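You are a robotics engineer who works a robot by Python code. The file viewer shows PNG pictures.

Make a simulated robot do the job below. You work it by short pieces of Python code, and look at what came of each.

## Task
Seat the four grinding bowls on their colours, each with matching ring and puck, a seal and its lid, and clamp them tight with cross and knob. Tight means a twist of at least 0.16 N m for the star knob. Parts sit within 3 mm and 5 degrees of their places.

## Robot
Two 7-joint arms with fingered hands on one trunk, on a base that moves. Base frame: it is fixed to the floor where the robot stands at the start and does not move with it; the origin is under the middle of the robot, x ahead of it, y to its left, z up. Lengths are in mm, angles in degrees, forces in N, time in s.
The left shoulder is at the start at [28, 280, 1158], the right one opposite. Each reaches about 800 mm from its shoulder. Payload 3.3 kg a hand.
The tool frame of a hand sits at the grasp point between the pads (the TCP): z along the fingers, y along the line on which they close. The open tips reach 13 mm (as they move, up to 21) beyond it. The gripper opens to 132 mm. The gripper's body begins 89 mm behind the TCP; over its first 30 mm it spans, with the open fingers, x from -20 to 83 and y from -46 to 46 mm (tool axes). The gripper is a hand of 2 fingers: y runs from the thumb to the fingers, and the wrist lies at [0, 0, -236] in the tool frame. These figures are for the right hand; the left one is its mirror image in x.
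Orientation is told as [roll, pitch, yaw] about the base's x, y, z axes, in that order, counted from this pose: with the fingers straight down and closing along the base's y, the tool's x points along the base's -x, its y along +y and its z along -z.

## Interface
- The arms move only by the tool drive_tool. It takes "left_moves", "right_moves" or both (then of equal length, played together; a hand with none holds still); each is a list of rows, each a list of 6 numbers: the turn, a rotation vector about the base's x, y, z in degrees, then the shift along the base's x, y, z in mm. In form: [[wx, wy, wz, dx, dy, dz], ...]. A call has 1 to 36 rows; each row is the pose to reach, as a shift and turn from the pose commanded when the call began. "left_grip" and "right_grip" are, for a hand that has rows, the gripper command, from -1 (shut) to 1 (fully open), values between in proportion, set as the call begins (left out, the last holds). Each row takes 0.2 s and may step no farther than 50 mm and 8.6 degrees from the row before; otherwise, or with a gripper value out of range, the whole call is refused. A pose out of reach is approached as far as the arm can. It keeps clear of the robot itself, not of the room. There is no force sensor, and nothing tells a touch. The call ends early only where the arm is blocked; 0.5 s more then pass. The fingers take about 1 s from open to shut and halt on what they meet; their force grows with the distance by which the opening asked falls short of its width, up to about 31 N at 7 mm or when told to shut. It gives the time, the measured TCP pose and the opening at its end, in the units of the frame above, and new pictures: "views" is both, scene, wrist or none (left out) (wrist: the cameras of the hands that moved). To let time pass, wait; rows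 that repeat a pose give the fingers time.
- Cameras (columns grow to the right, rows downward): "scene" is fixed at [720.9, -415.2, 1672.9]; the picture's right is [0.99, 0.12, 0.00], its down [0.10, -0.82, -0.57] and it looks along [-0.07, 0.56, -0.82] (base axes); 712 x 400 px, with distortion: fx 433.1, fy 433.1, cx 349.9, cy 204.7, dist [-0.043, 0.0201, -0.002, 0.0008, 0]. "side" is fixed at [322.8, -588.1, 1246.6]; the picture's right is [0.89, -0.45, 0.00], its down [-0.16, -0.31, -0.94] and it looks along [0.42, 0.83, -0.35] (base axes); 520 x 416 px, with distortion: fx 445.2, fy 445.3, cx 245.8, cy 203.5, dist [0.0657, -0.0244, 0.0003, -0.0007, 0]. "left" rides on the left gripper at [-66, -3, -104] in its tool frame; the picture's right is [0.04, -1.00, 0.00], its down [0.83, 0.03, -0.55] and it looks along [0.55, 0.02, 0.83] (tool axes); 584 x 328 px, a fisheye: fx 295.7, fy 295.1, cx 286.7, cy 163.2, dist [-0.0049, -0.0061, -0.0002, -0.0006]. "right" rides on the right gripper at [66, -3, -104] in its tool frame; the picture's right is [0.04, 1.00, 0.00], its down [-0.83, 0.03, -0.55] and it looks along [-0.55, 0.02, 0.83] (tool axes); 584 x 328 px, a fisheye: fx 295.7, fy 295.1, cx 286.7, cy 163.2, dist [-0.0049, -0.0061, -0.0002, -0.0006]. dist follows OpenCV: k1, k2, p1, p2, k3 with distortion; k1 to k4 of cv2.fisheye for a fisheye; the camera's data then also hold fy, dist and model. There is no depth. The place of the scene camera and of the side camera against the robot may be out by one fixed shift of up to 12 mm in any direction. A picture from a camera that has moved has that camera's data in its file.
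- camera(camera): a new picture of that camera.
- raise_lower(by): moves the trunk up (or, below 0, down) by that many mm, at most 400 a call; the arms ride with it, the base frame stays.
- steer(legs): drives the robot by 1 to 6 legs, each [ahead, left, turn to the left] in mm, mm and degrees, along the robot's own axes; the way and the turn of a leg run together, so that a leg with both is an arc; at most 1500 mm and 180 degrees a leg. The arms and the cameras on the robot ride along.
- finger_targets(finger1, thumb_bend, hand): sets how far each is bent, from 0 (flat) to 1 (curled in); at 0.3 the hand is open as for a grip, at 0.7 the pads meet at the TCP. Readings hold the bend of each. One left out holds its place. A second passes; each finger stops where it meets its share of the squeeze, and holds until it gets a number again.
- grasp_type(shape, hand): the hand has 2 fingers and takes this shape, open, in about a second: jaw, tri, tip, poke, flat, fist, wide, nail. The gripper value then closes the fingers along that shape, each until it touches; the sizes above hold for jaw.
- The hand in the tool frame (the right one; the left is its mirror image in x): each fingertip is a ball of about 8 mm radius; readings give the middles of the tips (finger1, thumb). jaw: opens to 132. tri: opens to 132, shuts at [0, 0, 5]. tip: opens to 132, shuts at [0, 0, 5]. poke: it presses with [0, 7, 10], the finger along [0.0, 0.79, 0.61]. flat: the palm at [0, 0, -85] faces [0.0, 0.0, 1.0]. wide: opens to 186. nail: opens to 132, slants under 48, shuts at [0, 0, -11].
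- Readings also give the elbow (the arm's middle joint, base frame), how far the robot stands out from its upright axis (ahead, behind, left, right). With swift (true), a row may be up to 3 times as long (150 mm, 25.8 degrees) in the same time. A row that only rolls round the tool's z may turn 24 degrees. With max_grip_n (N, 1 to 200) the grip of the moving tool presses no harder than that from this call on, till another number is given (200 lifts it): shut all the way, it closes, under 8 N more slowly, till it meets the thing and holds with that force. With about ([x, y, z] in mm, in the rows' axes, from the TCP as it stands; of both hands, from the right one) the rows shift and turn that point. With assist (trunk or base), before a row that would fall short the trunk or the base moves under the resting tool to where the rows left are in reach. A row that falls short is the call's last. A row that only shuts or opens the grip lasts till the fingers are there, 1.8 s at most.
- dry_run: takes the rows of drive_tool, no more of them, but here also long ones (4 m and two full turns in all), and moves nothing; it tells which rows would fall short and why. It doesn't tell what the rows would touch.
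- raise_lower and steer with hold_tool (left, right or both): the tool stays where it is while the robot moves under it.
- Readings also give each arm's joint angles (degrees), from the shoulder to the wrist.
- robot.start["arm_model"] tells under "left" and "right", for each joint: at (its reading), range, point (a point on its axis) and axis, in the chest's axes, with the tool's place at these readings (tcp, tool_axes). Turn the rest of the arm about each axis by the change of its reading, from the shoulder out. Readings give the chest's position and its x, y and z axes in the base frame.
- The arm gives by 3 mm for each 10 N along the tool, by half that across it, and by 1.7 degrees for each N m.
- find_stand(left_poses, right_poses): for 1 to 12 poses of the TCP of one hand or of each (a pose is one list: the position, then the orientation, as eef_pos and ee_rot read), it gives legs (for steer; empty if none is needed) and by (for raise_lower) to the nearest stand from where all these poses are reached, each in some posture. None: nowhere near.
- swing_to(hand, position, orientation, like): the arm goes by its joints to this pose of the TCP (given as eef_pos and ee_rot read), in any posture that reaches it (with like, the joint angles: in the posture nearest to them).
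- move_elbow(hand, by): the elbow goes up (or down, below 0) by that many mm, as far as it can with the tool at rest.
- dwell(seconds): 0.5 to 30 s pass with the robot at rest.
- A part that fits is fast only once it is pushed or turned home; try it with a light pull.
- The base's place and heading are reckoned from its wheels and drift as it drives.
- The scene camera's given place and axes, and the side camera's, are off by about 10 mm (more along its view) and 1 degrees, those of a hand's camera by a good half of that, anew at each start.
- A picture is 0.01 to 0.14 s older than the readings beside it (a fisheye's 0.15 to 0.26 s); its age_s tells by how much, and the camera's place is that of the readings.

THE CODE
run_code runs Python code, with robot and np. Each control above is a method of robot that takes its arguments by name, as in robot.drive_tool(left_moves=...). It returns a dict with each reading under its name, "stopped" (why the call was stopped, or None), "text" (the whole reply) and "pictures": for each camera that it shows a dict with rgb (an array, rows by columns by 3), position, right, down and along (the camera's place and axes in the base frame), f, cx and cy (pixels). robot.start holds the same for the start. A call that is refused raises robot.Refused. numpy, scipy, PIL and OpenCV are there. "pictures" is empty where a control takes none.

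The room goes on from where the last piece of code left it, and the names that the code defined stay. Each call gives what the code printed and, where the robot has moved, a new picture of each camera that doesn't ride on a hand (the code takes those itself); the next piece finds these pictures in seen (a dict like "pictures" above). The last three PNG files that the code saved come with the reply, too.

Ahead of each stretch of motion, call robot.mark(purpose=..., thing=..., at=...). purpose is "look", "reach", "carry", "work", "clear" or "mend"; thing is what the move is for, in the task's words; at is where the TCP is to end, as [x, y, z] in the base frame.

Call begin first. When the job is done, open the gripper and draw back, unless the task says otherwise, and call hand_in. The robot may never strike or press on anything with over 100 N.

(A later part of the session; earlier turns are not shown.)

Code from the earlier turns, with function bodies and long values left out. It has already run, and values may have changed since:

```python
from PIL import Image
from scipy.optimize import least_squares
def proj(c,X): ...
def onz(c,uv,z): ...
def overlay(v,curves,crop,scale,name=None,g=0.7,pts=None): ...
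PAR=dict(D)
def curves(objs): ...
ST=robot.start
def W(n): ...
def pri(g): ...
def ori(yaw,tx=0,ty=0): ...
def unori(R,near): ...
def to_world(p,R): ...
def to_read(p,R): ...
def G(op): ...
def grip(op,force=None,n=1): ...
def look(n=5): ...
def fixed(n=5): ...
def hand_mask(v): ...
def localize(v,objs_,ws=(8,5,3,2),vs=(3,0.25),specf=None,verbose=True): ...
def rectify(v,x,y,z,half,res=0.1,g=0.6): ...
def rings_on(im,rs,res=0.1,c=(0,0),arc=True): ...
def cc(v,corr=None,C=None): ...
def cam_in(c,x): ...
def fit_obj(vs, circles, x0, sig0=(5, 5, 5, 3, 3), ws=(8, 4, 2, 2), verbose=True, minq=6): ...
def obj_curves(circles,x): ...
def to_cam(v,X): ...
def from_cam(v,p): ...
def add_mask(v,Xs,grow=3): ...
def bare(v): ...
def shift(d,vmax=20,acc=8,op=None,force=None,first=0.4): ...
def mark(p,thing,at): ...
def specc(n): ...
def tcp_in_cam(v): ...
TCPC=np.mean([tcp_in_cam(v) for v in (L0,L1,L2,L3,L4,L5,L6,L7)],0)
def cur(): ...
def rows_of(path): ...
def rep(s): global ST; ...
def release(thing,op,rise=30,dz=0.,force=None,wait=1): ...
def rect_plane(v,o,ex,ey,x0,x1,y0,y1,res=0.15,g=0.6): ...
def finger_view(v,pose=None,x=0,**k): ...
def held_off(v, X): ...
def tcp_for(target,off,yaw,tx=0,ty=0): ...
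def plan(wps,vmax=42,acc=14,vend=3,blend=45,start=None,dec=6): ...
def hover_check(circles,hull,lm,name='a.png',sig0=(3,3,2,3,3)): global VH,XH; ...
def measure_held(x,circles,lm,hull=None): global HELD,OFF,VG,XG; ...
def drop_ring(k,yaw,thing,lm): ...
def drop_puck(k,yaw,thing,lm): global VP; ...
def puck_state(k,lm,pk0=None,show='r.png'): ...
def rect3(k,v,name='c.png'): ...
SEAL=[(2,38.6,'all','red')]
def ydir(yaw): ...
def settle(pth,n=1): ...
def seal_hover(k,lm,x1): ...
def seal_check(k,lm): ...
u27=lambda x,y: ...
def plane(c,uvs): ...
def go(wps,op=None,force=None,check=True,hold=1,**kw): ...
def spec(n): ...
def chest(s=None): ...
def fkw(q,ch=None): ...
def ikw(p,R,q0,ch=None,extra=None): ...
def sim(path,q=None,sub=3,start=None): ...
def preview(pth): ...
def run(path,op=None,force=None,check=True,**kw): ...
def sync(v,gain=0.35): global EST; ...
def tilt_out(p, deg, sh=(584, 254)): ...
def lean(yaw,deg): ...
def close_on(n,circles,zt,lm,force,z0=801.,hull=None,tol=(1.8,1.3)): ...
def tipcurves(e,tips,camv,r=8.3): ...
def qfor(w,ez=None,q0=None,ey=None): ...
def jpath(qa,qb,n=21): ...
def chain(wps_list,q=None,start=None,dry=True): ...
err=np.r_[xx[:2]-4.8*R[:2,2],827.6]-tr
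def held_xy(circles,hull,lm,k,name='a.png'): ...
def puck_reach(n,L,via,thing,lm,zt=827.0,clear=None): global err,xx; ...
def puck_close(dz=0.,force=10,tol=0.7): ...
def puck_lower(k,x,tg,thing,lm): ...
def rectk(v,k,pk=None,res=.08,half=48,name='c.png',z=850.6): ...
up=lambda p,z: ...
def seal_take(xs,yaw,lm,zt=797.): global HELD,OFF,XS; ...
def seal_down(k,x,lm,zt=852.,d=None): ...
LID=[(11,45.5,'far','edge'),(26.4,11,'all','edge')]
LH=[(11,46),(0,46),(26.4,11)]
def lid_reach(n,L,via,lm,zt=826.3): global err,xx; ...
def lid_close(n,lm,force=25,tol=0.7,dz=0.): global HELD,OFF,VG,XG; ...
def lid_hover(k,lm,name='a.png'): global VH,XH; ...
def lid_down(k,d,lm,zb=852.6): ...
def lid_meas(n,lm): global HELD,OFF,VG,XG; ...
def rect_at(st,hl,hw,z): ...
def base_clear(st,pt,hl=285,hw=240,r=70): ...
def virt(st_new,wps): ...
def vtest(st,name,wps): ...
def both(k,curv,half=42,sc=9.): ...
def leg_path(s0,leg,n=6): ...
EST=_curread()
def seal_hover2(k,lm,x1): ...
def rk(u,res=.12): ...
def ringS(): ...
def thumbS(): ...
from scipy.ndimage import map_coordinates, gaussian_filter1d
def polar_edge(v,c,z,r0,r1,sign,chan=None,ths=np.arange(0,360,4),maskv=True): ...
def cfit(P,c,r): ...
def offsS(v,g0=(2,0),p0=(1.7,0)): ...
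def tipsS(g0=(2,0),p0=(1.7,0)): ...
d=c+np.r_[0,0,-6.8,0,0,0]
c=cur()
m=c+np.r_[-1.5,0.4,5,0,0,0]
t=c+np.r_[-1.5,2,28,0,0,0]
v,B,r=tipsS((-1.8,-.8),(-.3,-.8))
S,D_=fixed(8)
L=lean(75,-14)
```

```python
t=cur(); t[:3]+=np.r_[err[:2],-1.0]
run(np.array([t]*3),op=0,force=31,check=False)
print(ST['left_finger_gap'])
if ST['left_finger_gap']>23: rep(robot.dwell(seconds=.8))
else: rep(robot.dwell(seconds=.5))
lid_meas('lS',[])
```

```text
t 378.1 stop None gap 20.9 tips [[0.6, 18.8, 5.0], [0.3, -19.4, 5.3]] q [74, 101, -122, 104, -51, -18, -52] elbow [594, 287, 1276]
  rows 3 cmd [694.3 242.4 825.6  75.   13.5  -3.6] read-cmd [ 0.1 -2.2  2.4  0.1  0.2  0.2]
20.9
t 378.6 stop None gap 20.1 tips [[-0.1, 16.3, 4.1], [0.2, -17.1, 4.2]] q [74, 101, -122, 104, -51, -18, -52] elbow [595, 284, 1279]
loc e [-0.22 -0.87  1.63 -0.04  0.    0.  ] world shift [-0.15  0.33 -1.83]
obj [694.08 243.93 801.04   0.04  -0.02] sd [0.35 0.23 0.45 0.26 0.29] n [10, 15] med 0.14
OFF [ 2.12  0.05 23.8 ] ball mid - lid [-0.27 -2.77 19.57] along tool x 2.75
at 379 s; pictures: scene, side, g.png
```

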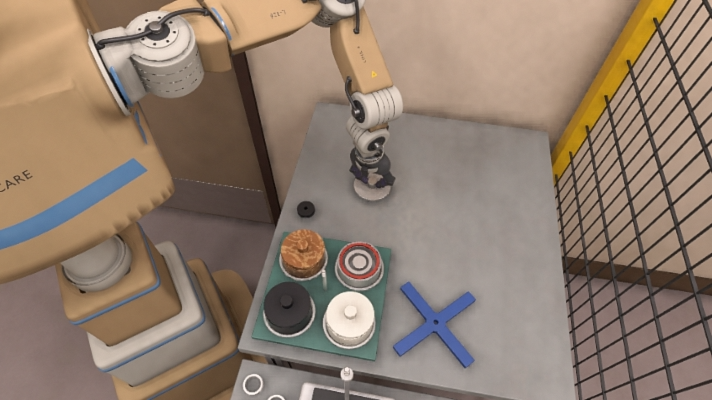

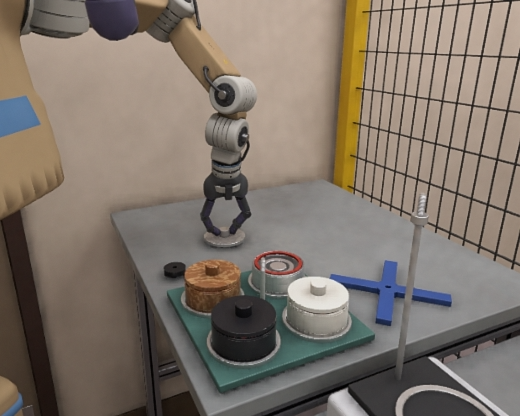

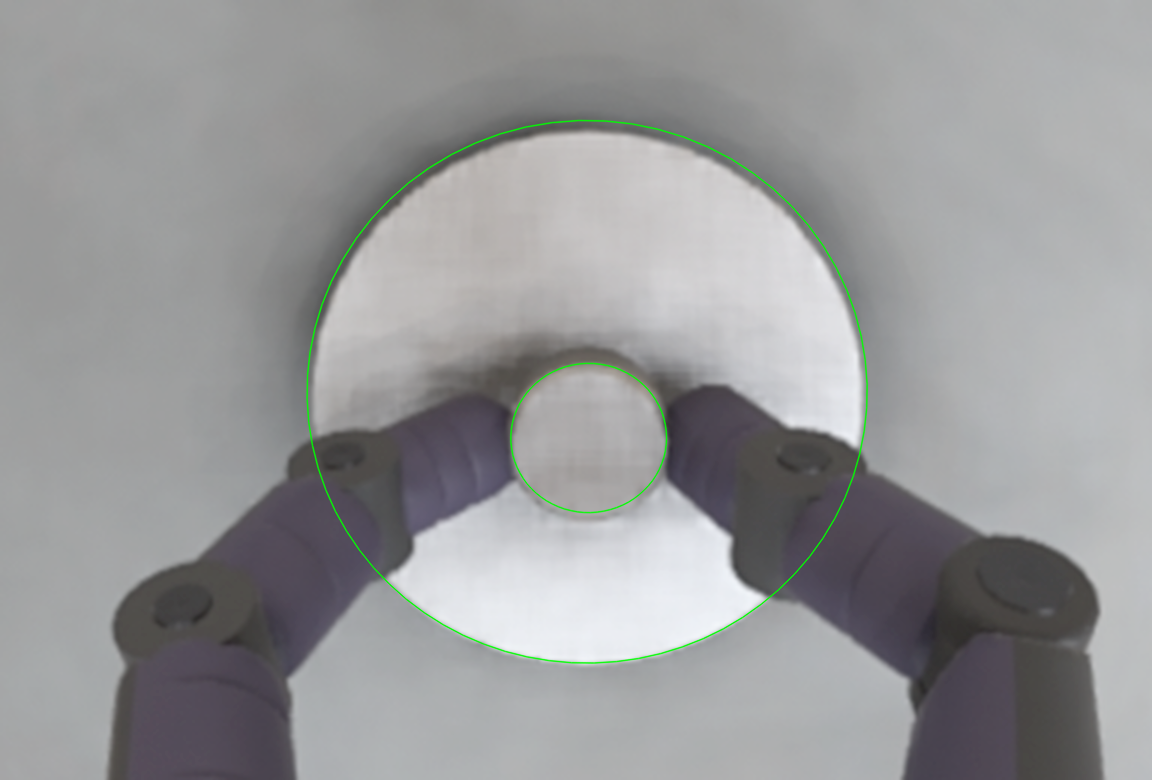

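```python
print(LID,LH)
def polar_pts(v,c,z,r0,r1,sign,chan=None,ths=np.arange(0,360,4)):
    P=polar_edge(v,c,z,r0,r1,sign,chan,ths); return proj(cc(v),np.c_[P[:,:2],np.full(len(P),z)])
def fit_lid2(v,x0,knob=True,sig=(5,5,5,.5,.5),wr=2.5):
    x=np.array(x0,float); cam=cc(v)
    for it in range(3):
        v2=dict(v,cam=cam_in(cam,x)); 
        P=polar_edge_c(cam_in(cam,x),v,(0,0),LID[0][0],LID[0][1]-wr,LID[0][1]+wr,-1)
        uv=proj(cam_in(cam,x),np.c_[P[:,:2],np.full(len(P),LID[0][0])])
        def f(y):
            X=onz(cam_in(cam,y),uv,LID[0][0]); e=(np.hypot(X[:,0],X[:,1])-LID[0][1])/.2
            return np.r_[np.sign(e)*np.sqrt(np.log1p(e*e)),(y-x0)/np.array(sig)]
        o=least_squares(f,x); x=o.x; wr=max(1.2,wr*.7)
    print('lid2',x.round(2),'n',len(P),'sd',np.sqrt(np.diag(np.linalg.inv(o.jac.T@o.jac))).round(2)); return x
def polar_edge_c(cam,v,c,z,r0,r1,sign,chan=None,ths=np.arange(0,360,4)):
    img=v['rgb'].astype(float); g=img.mean(2) if chan is None else img@np.array(chan); m=v.get('mask'); m=None if m is None else m.astype(float)
    rs=np.arange(r0-1,r1+1,.1); out=[]
    for th in ths:
        d=np.array([np.cos(np.radians(th)),np.sin(np.radians(th))])
        uv=proj(cam,np.c_[c[0]+rs*d[0],c[1]+rs*d[1],np.full(len(rs),z)])
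        if m is not None and map_coordinates(m,[uv[:,1],uv[:,0]],order=0,cval=1).max()>0.5: continue
        p=map_coordinates(g,[uv[:,1],uv[:,0]],order=3); dp=gaussian_filter1d(p,2,order=1)*sign
        ok=(rs>=r0)&(rs<=r1); i=np.argmax(np.where(ok,dp,-1e9))
        if dp[i]>.6 and r0+.1<rs[i]<r1-.1: out.append([*(np.array(c)+rs[i]*d),th,dp[i]])
    return np.array(out)
v=VG; x=fit_lid2(v,XG)
overlay(v,obj_curves(LID,x),(100,0,484,260),3,'g.png')
R=ori(*EST[3:]); ball=from_cam(v,TCPC)+R@np.mean(ST['left_fingertips'],0); print('ball-lid',(ball-x[:3]).round(2),'along tool x',((R[:2,0]/np.linalg.norm(R[:2,0]))@(ball-x[:3])[:2]).round(2),'OFF',held_off(v,x).round(2))
```

```text
[(11, 45.5, 'far', 'edge'), (26.4, 11, 'all', 'edge')] [(11, 46), (0, 46), (26.4, 11)]
lid2 [693.67 242.35 798.52   0.03  -0.18] n 58 sd [0.05 0.04 0.15 0.31 0.38]
ball-lid [ 0.14 -1.2  22.09] along tool x 1.12 OFF [ 4.31  0.04 25.86]
at 379 s; pictures: g.png
```

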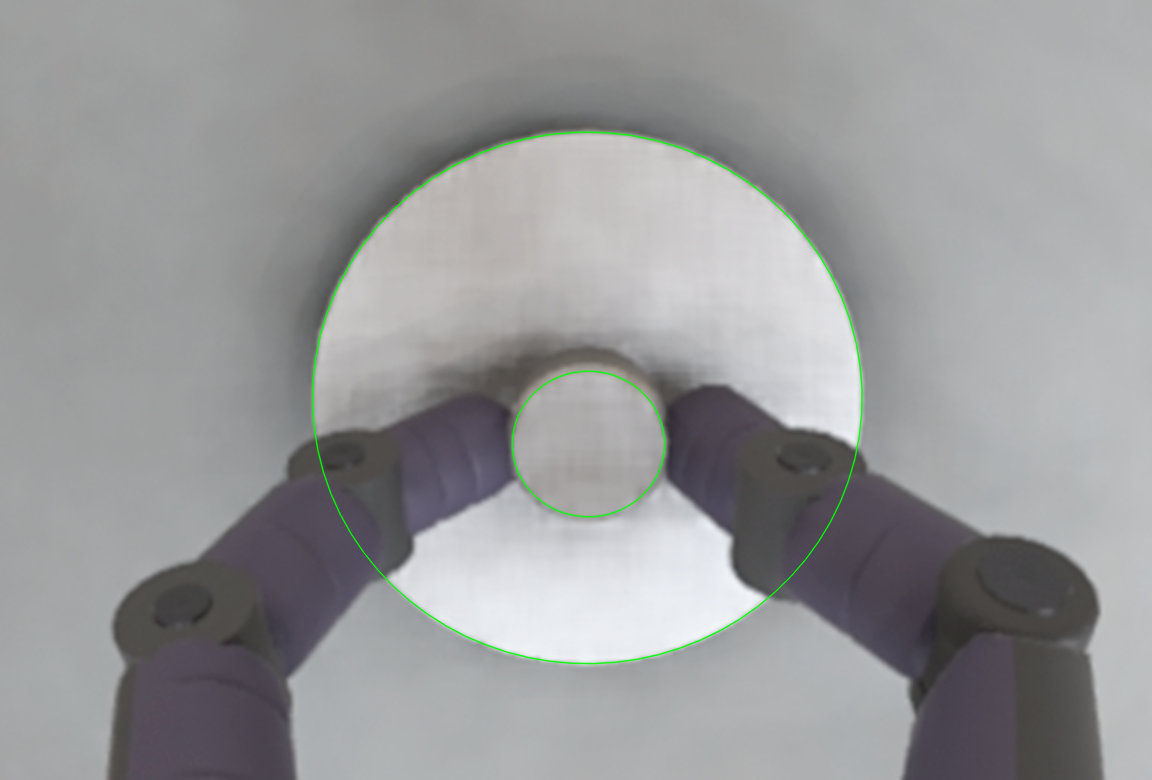

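```python
HELD=to_cam(v,x[:3]); OFF=held_off(v,x)
t=tcp_for([*W('BS'),864.5],OFF,*L); t[:2]+=[.8,0]
c=cur(); mark('carry','steel lid',tcp_for([*W('BS'),853.2],OFF,*L))
pth=settle(plan([up(c,845),np.r_[c[0],c[1]-40,902,L],np.r_[t[0],t[1]+35,903,L],t],vmax=28,acc=8,blend=25),3)
o=preview(pth); run(pth)
lmS2=['dS','dA','dZ','dN','knob']
x,xf=lid_hover('S',lmS2); x2=fit_lid2(bare(VH),x,sig=(5,5,5,4,4)); print('lid2-bowl',(x2[:2]-W('BS')).round(2))
```

```text
elbow y max 299.0 end q [92, 65, -116, 110, -80, -10, -8] elbow [ 678.  123. 1274.] err 0.0 | ok
t 382.1 stop None gap 20.2 tips [[-0.1, 16.3, 4.1], [0.2, -16.1, 4.0]] q [93, 65, -119, 110, -78, -10, -8] elbow [679, 118, 1282]
  rows 17 cmd [691.    7.4 890.6  75.   13.5  -3.6] read-cmd [-0.6 -0.3  0.8  0.1  0.1  0.3]
loc e [-0.08 -1.98  0.53 -0.15  0.04 -0.06] world shift [ 0.4   1.64 -1.16]
pred [689.73   9.58 864.34   0.     0.  ] TCP cam [689.3   7.5 890.5] read [690.4   7.1 891.4]
obj [689.79   8.99 864.65  -2.57   0.14] sd [0.53 0.75 1.53 1.   1.21] n [10, 18] med 0.2
obj [689.11   8.67 864.75  -1.28   0.53] sd [0.89 1.3  1.02 1.38 1.41] n [10, 13, 14, 15] med 0.34
lid-bowl hand [-0.91 -0.41] fixed [-1.59 -0.73]
lid2 [689.31   8.63 864.72  -0.71  -1.75] n 57 sd [0.05 0.05 0.18 0.4  0.74]
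lid2-bowl [-1.39 -0.77]
at 382 s; pictures: scene, side, a.png, b.png
```

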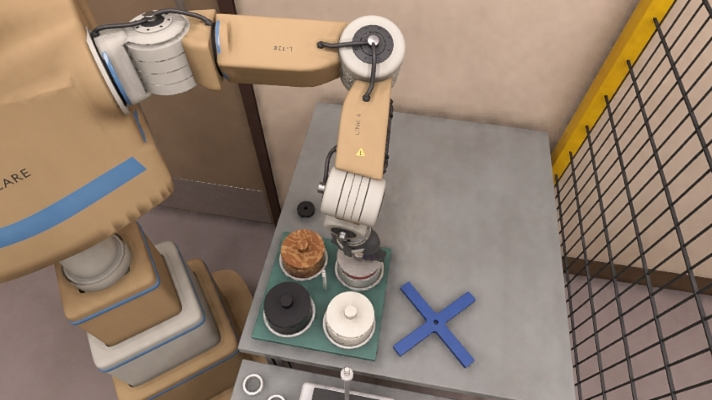

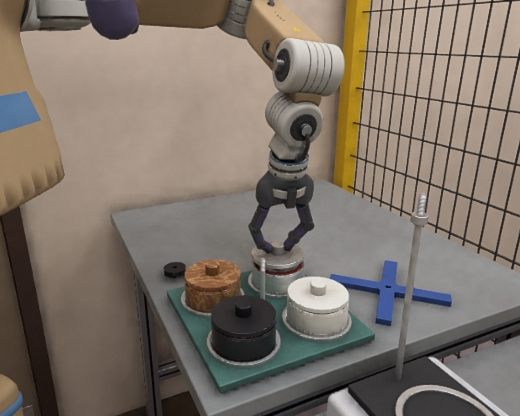

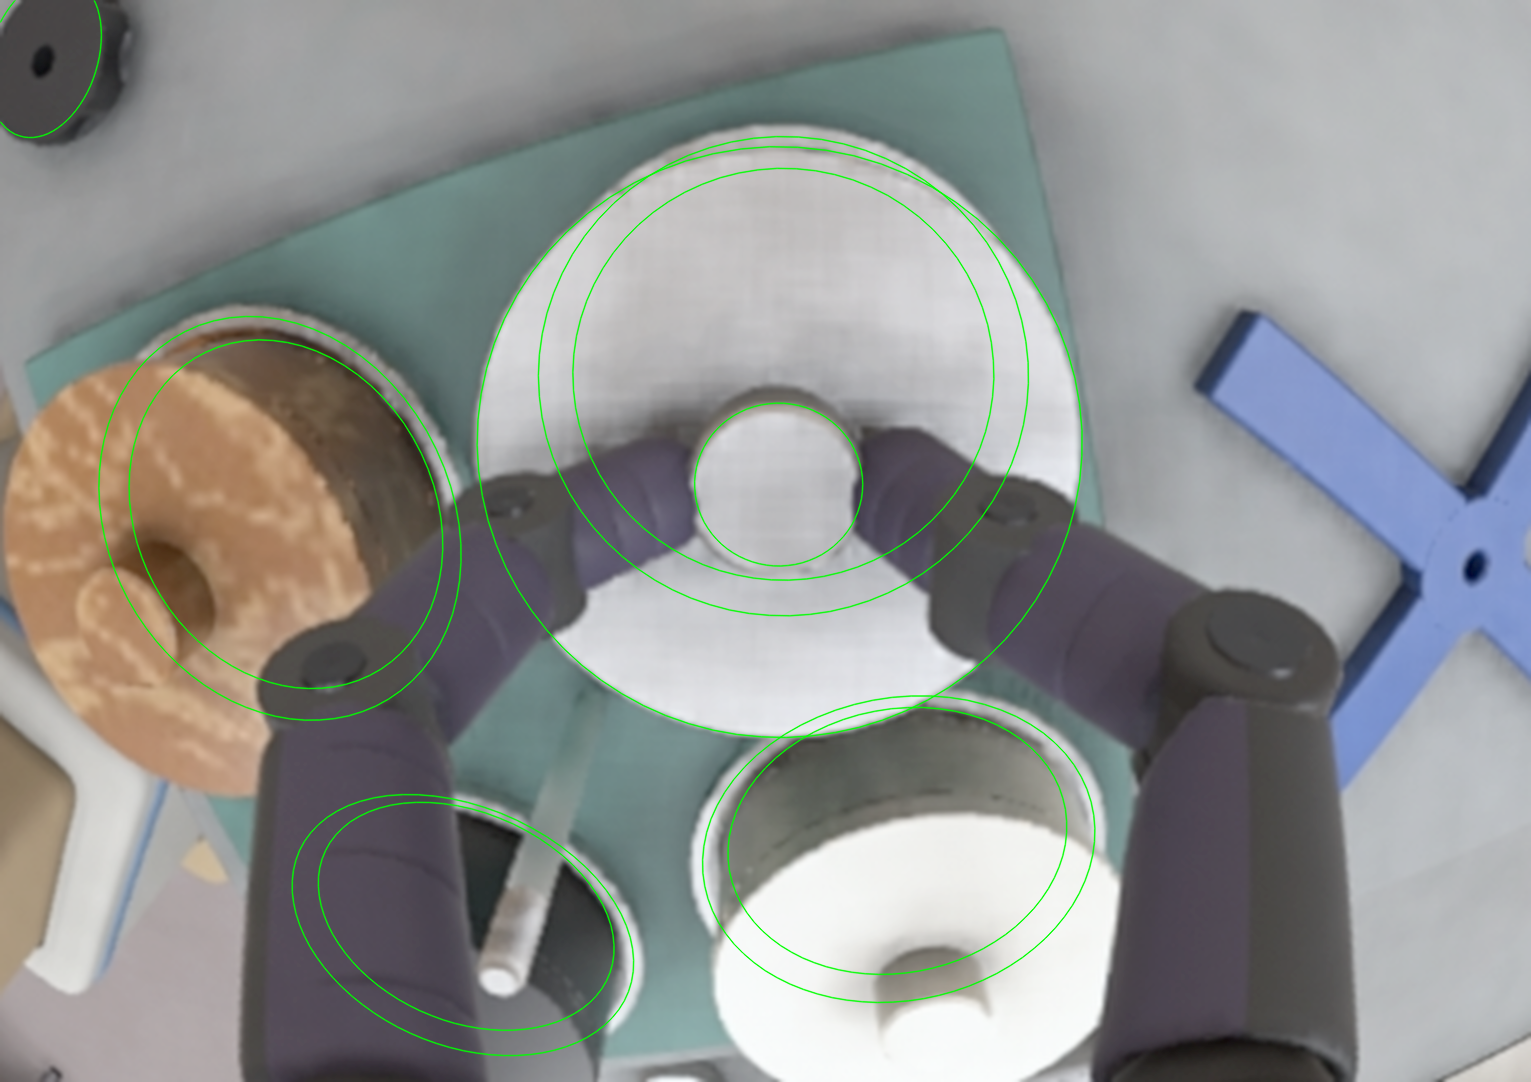

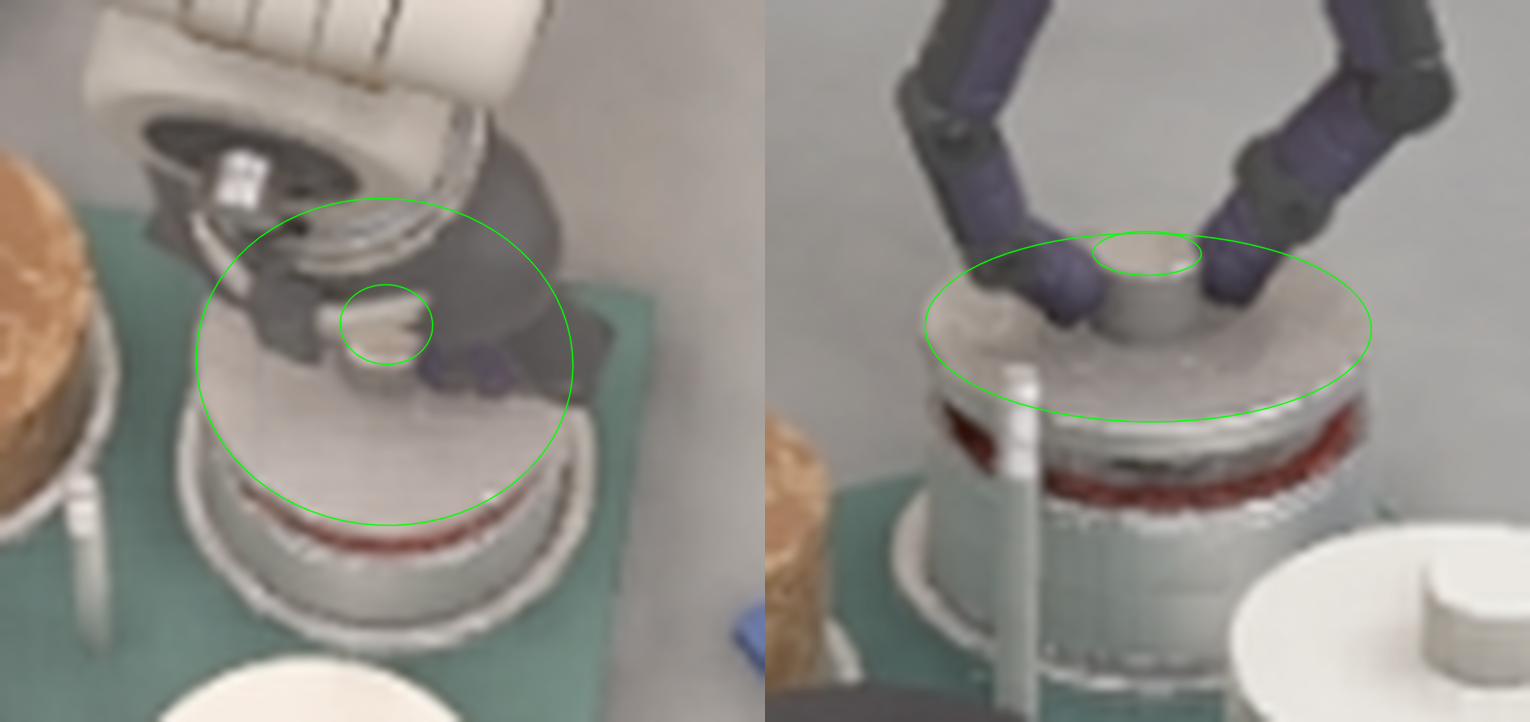

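```python
x,xf=lid_down('S',np.array([1.3,0.9]),lmS2,zb=851.8); x2=fit_lid2(bare(VH),x,sig=(5,5,5,2,2)); print('lid2-bowl',(x2[:2]-W('BS')).round(2))
```

```text
t 383.2 stop None gap 20.1 tips [[-0.1, 16.3, 4.1], [0.2, -16.1, 4.0]] q [91, 64, -120, 108, -76, -10, -9] elbow [682, 116, 1277]
  rows 5 cmd [692.3   8.3 877.9  75.   13.5  -3.6] read-cmd [-1.1 -1.2  1.8 -0.   0.1  0.4]
loc e [-0.31 -1.49 -0.3  -0.14  0.1  -0.05] world shift [ 0.14  1.53 -0.21]
pred [691.14  10.54 853.78   0.     0.  ] TCP cam [690.8   8.5 879.9] read [691.2   7.1 879.7]
obj [690.83  10.3  854.26  -1.48   0.64] sd [0.37 0.81 1.56 1.09 1.06] n [11, 18] med 0.25
obj [690.38   9.58 854.19  -0.87   0.03] sd [0.84 1.43 1.07 1.49 1.54] n [9, 12, 16, 15] med 0.43
lid-bowl hand [0.13 0.9 ] fixed [-0.32  0.18]
lid2 [690.53   9.91 854.54   0.84  -0.35] n 56 sd [0.05 0.04 0.17 0.36 0.59]
lid2-bowl [-0.17  0.51]
at 383 s; pictures: scene, side, a.png, b.png
```

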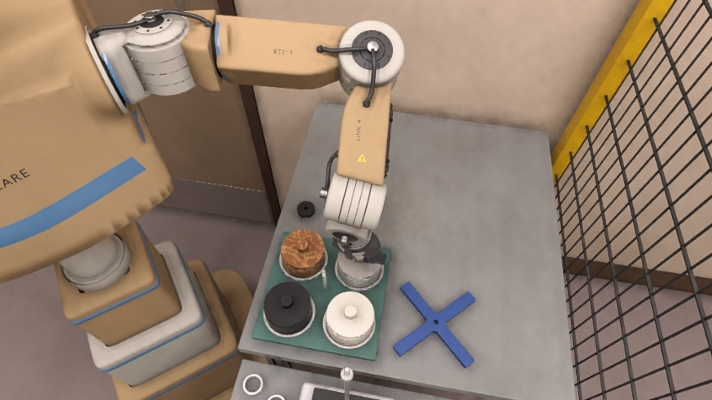

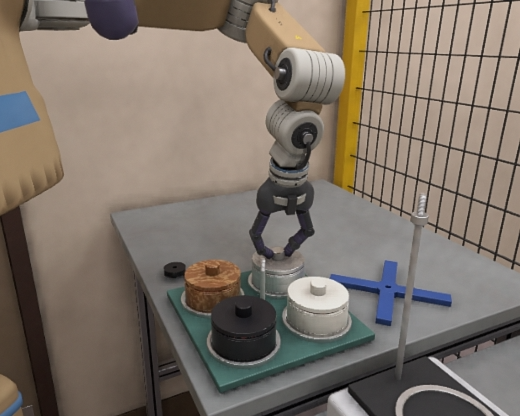

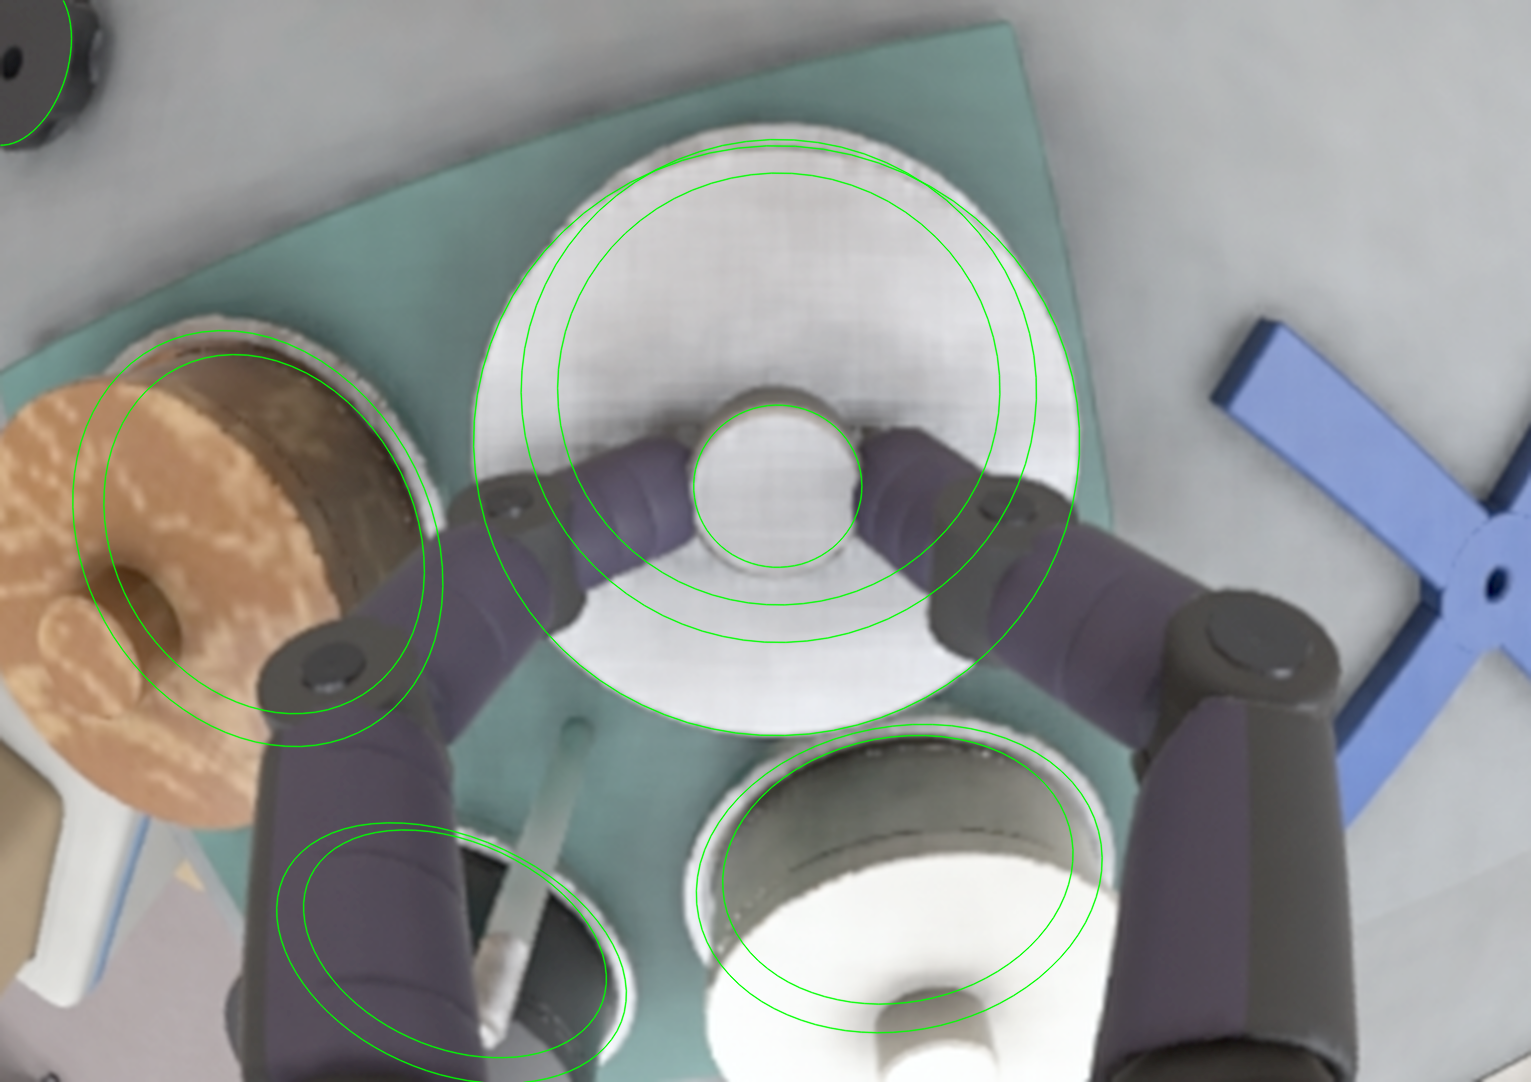

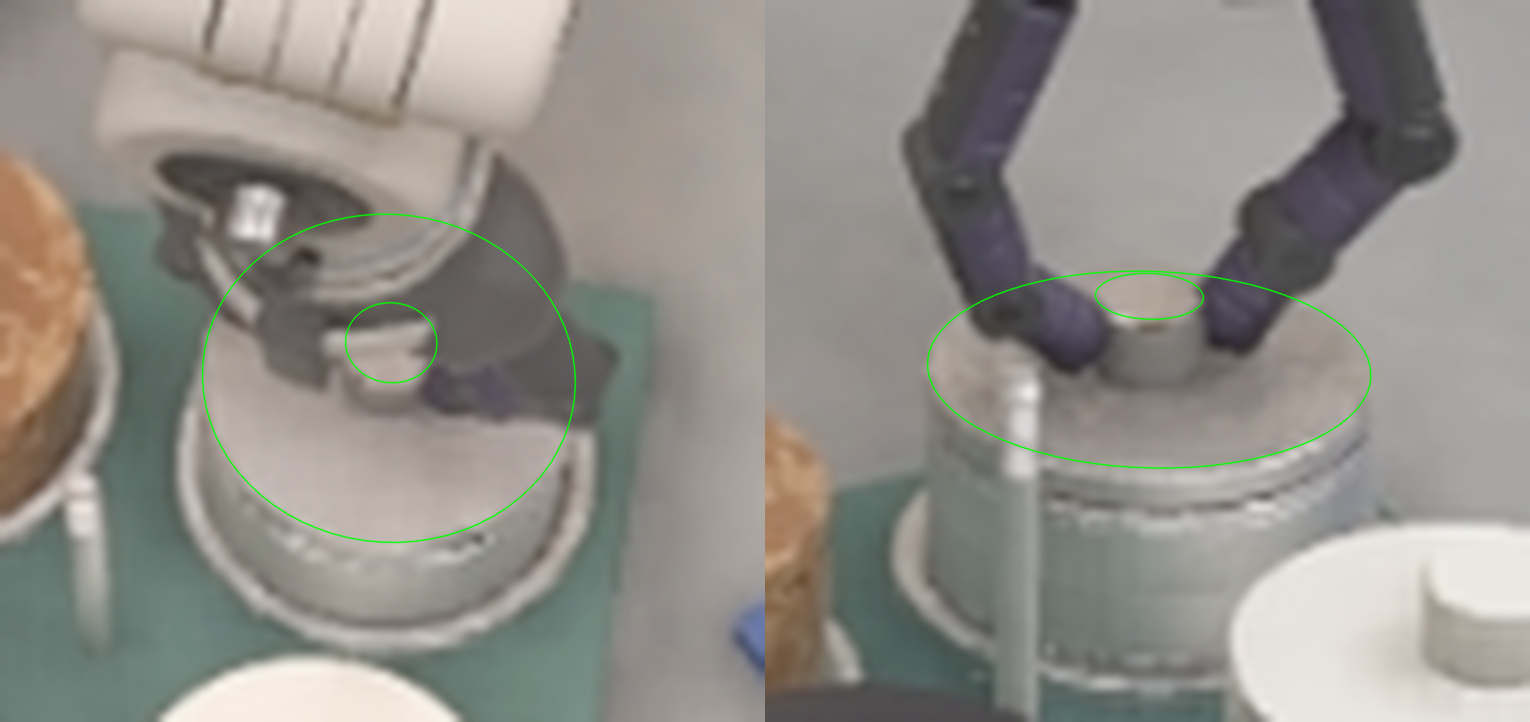

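```python
c=cur(); t=c+np.r_[0,-.2,-2.0,0,0,0]
go([t],vmax=2,acc=2,hold=2,check=False)
x,xf=lid_hover('S',lmS2); x2=fit_lid2(bare(VH),x,sig=(5,5,5,2,2)); print('lid2-bowl',(x2[:2]-W('BS')).round(2))
```

```text
t 384.1 stop None gap 20.2 tips [[-0.1, 16.3, 4.1], [-0.8, -16.3, 3.2]] q [91, 64, -120, 107, -76, -10, -9] elbow [682, 116, 1277]
  rows 4 cmd [692.3   8.1 875.9  75.   13.5  -3.6] read-cmd [-0.8 -1.1  3.5  0.1  0.1  0.3]
loc e [-0.05 -1.74 -0.45 -0.16  0.1  -0.06] world shift [ 0.46  1.73 -0.16]
pred [691.74  10.68 853.49   0.     0.  ] TCP cam [691.4   8.6 879.6] read [691.5   7.  879.4]
obj [691.55  10.06 853.74  -1.08   1.17] sd [0.35 0.77 1.47 1.05 1.  ] n [11, 17] med 0.23
obj [690.86  10.29 853.72  -0.25   0.31] sd [0.89 1.44 1.11 1.47 1.55] n [10, 14, 13, 14] med 0.44
lid-bowl hand [0.85 0.66] fixed [0.16 0.89]
lid2 [691.04  10.1  854.47   0.79  -0.37] n 55 sd [0.05 0.05 0.17 0.37 0.61]
lid2-bowl [0.34 0.7 ]
at 384 s; pictures: scene, side, a.png, b.png
```

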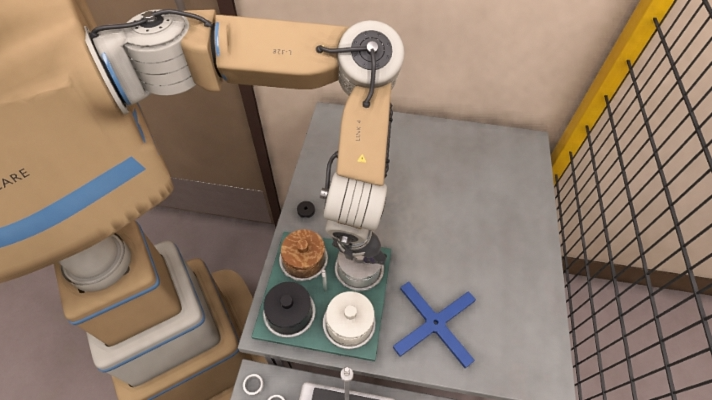

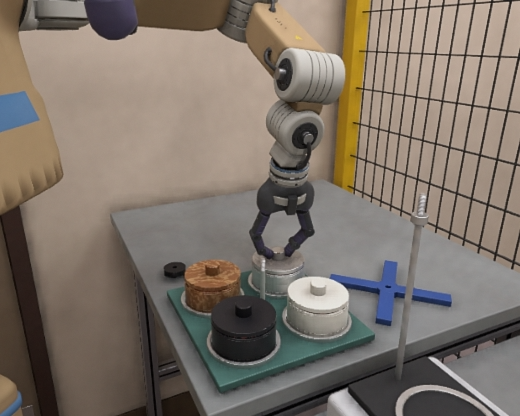

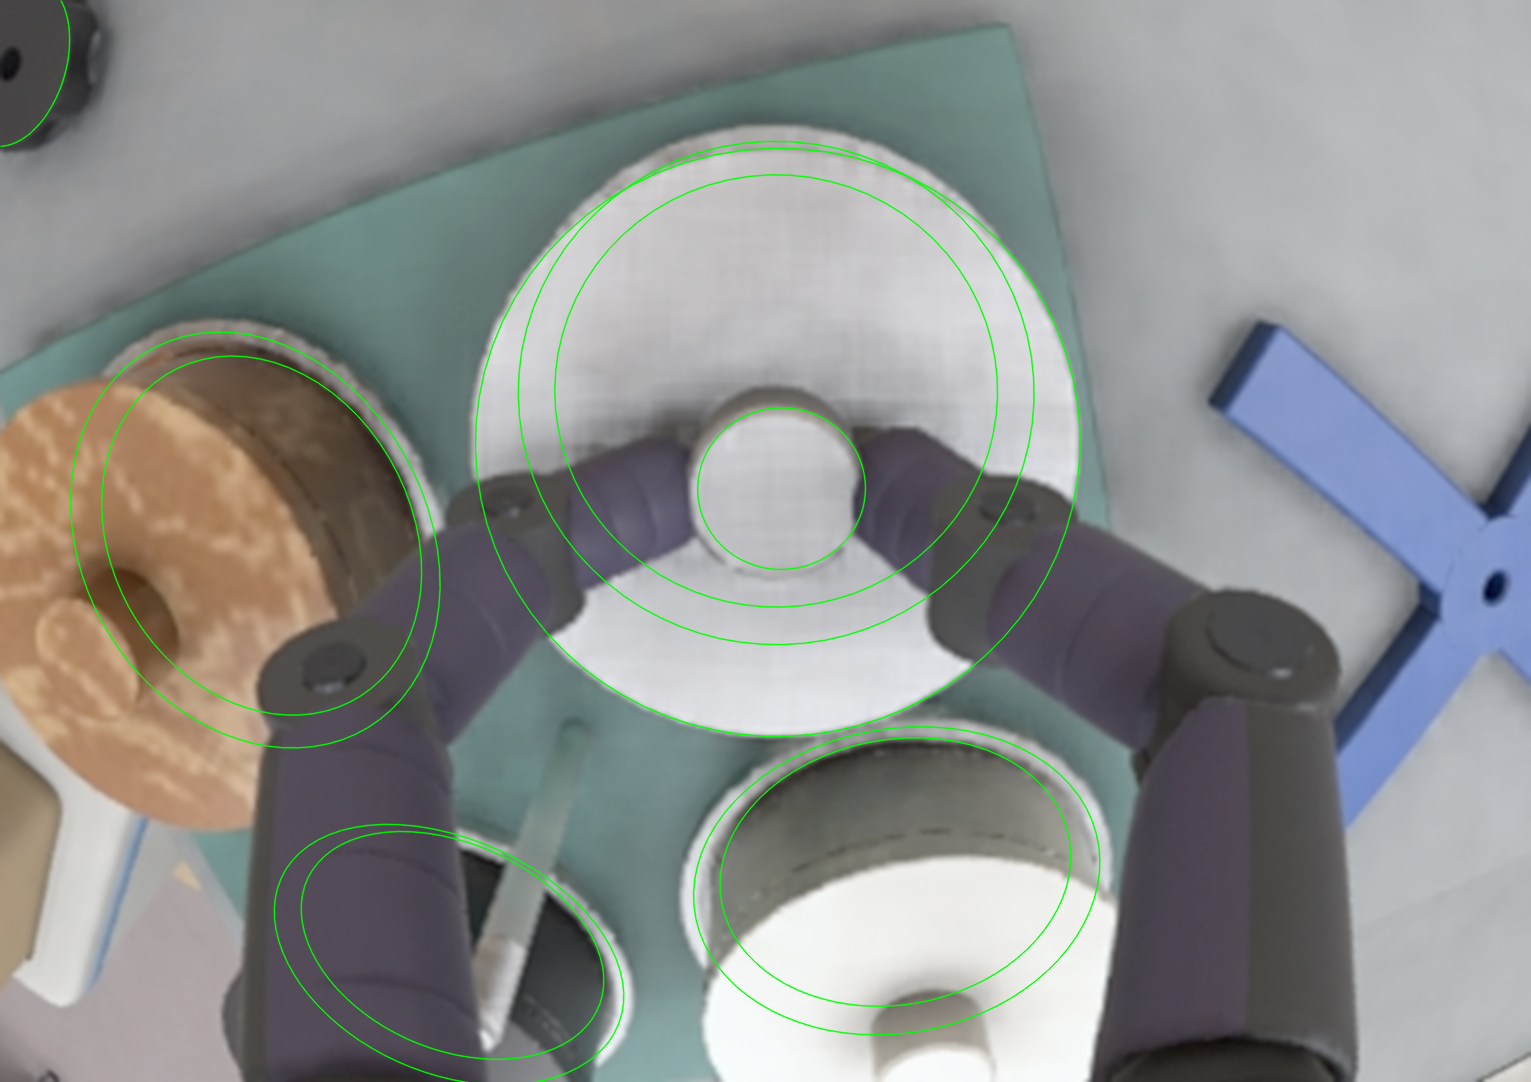

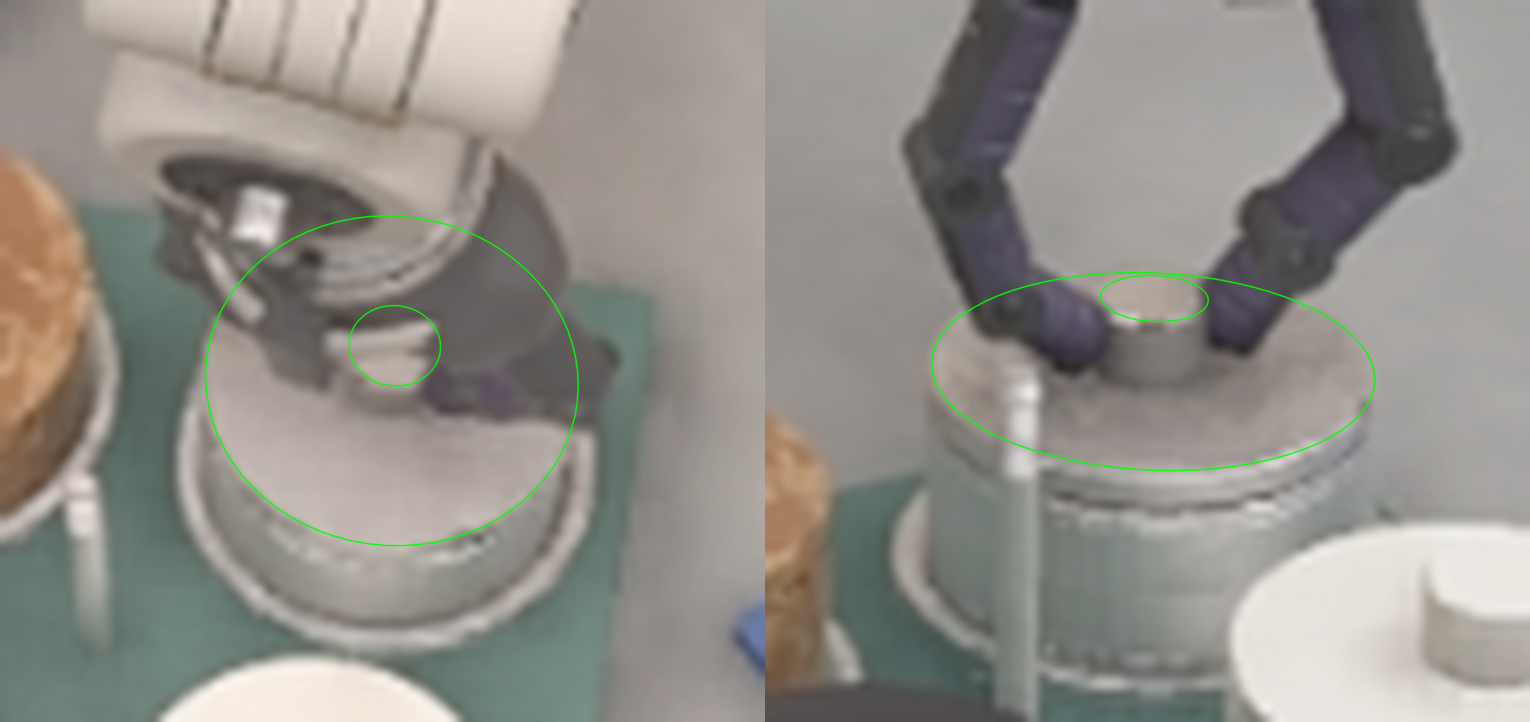

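```python
c=cur(); u=c+np.r_[0,0,3.2,0,0,0]; e=u+np.r_[0,0,42,0,0,0]
mark('clear','steel lid',e)
run(np.array([u]),check=False)
run(np.array([u,u]+list(settle(plan([e],start=u,vmax=20,acc=8,vend=5),2))),op=42,check=False)
v=look(8); localize(v,['dS','dA','dZ','dN','knob'],ws=(4,3,2,2),vs=(3,.25)); S,D_=fixed(10); VL=v
for k in 'SZAN':
    xl=fit_obj([v,S,D_],LID,np.r_[W('B'+k),853.4,0,0],sig0=(3,3,2,1,1),ws=(4,3,2,2)); print(k,'lid-bowl',(xl[:2]-W('B'+k)).round(2),'lid-seat',(xl[:2]-W('d'+k)).round(2))
overlay(v,curves(['dS','dA','dZ','dN','knob']),(0,0,584,328),2.7,'a.png')
ims=[]
for u in(S,D_):
    q=proj(cc(u),[627,-49,850])[0].round().astype(int); h=75 if u is S else 105; ims.append(np.array(Image.fromarray(overlay(u,[],(q[0]-h,q[1]-h,q[0]+h,q[1]+h),5)).resize((780,780))))
Image.fromarray(np.hstack(ims)).save('b.png')
```

```text
t 384.6 stop None gap 20.1 tips [[-0.1, 16.3, 4.1], [0.5, -16.3, 3.8]] q [91, 64, -120, 107, -76, -10, -9] elbow [682, 116, 1277]
  rows 1 cmd [692.3   8.1 879.1  75.   13.5  -3.6] read-cmd [-1.1 -0.8  1.  -0.   0.   0.3]
t 387.2 stop None gap 42.8 tips [[-0.8, 29.0, 5.4], [0.0, -28.1, 4.1]] q [102, 66, -123, 113, -81, -6, -6] elbow [678, 126, 1300]
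  rows 9 cmd [692.3   8.1 921.1  75.   13.5  -3.6] read-cmd [-2.4  0.8 -0.3  0.1  0.1  0.3]
loc e [ 0.4  -1.76 -1.26 -0.13  0.08 -0.08] world shift [1.   1.87 0.59]
obj [691.62   9.61 853.9    0.58   0.1 ] sd [0.29 0.27 0.45 0.57 0.62] n [15, 29, 15, 16, 17, 11] med 0.26
S lid-bowl [0.92 0.21] lid-seat [ 0.36 -0.33]
obj [ 688.03 -110.89  853.97   -0.45    0.31] sd [0.28 0.36 0.3  0.52 0.53] n [22, 14, 23, 16, 25, 8] med 0.18
Z lid-bowl [1.53 2.31] lid-seat [1.89 2.7 ]
obj [569.38  16.66 853.58  -0.28   0.77] sd [0.44 0.33 0.5  0.6  0.54] n [20, 23, 20, 14, 17, 12] med 0.3
A lid-bowl [1.38 1.46] lid-seat [1.79 1.69]
obj [ 563.2  -107.76  853.51    0.29    0.11] sd [0.44 0.51 0.56 0.72 0.79] n [5, 22, 15, 23, 7] med 0.15
N lid-bowl [0.5  1.24] lid-seat [0.54 0.98]
at 387 s; pictures: scene, side, a.png, b.png
```

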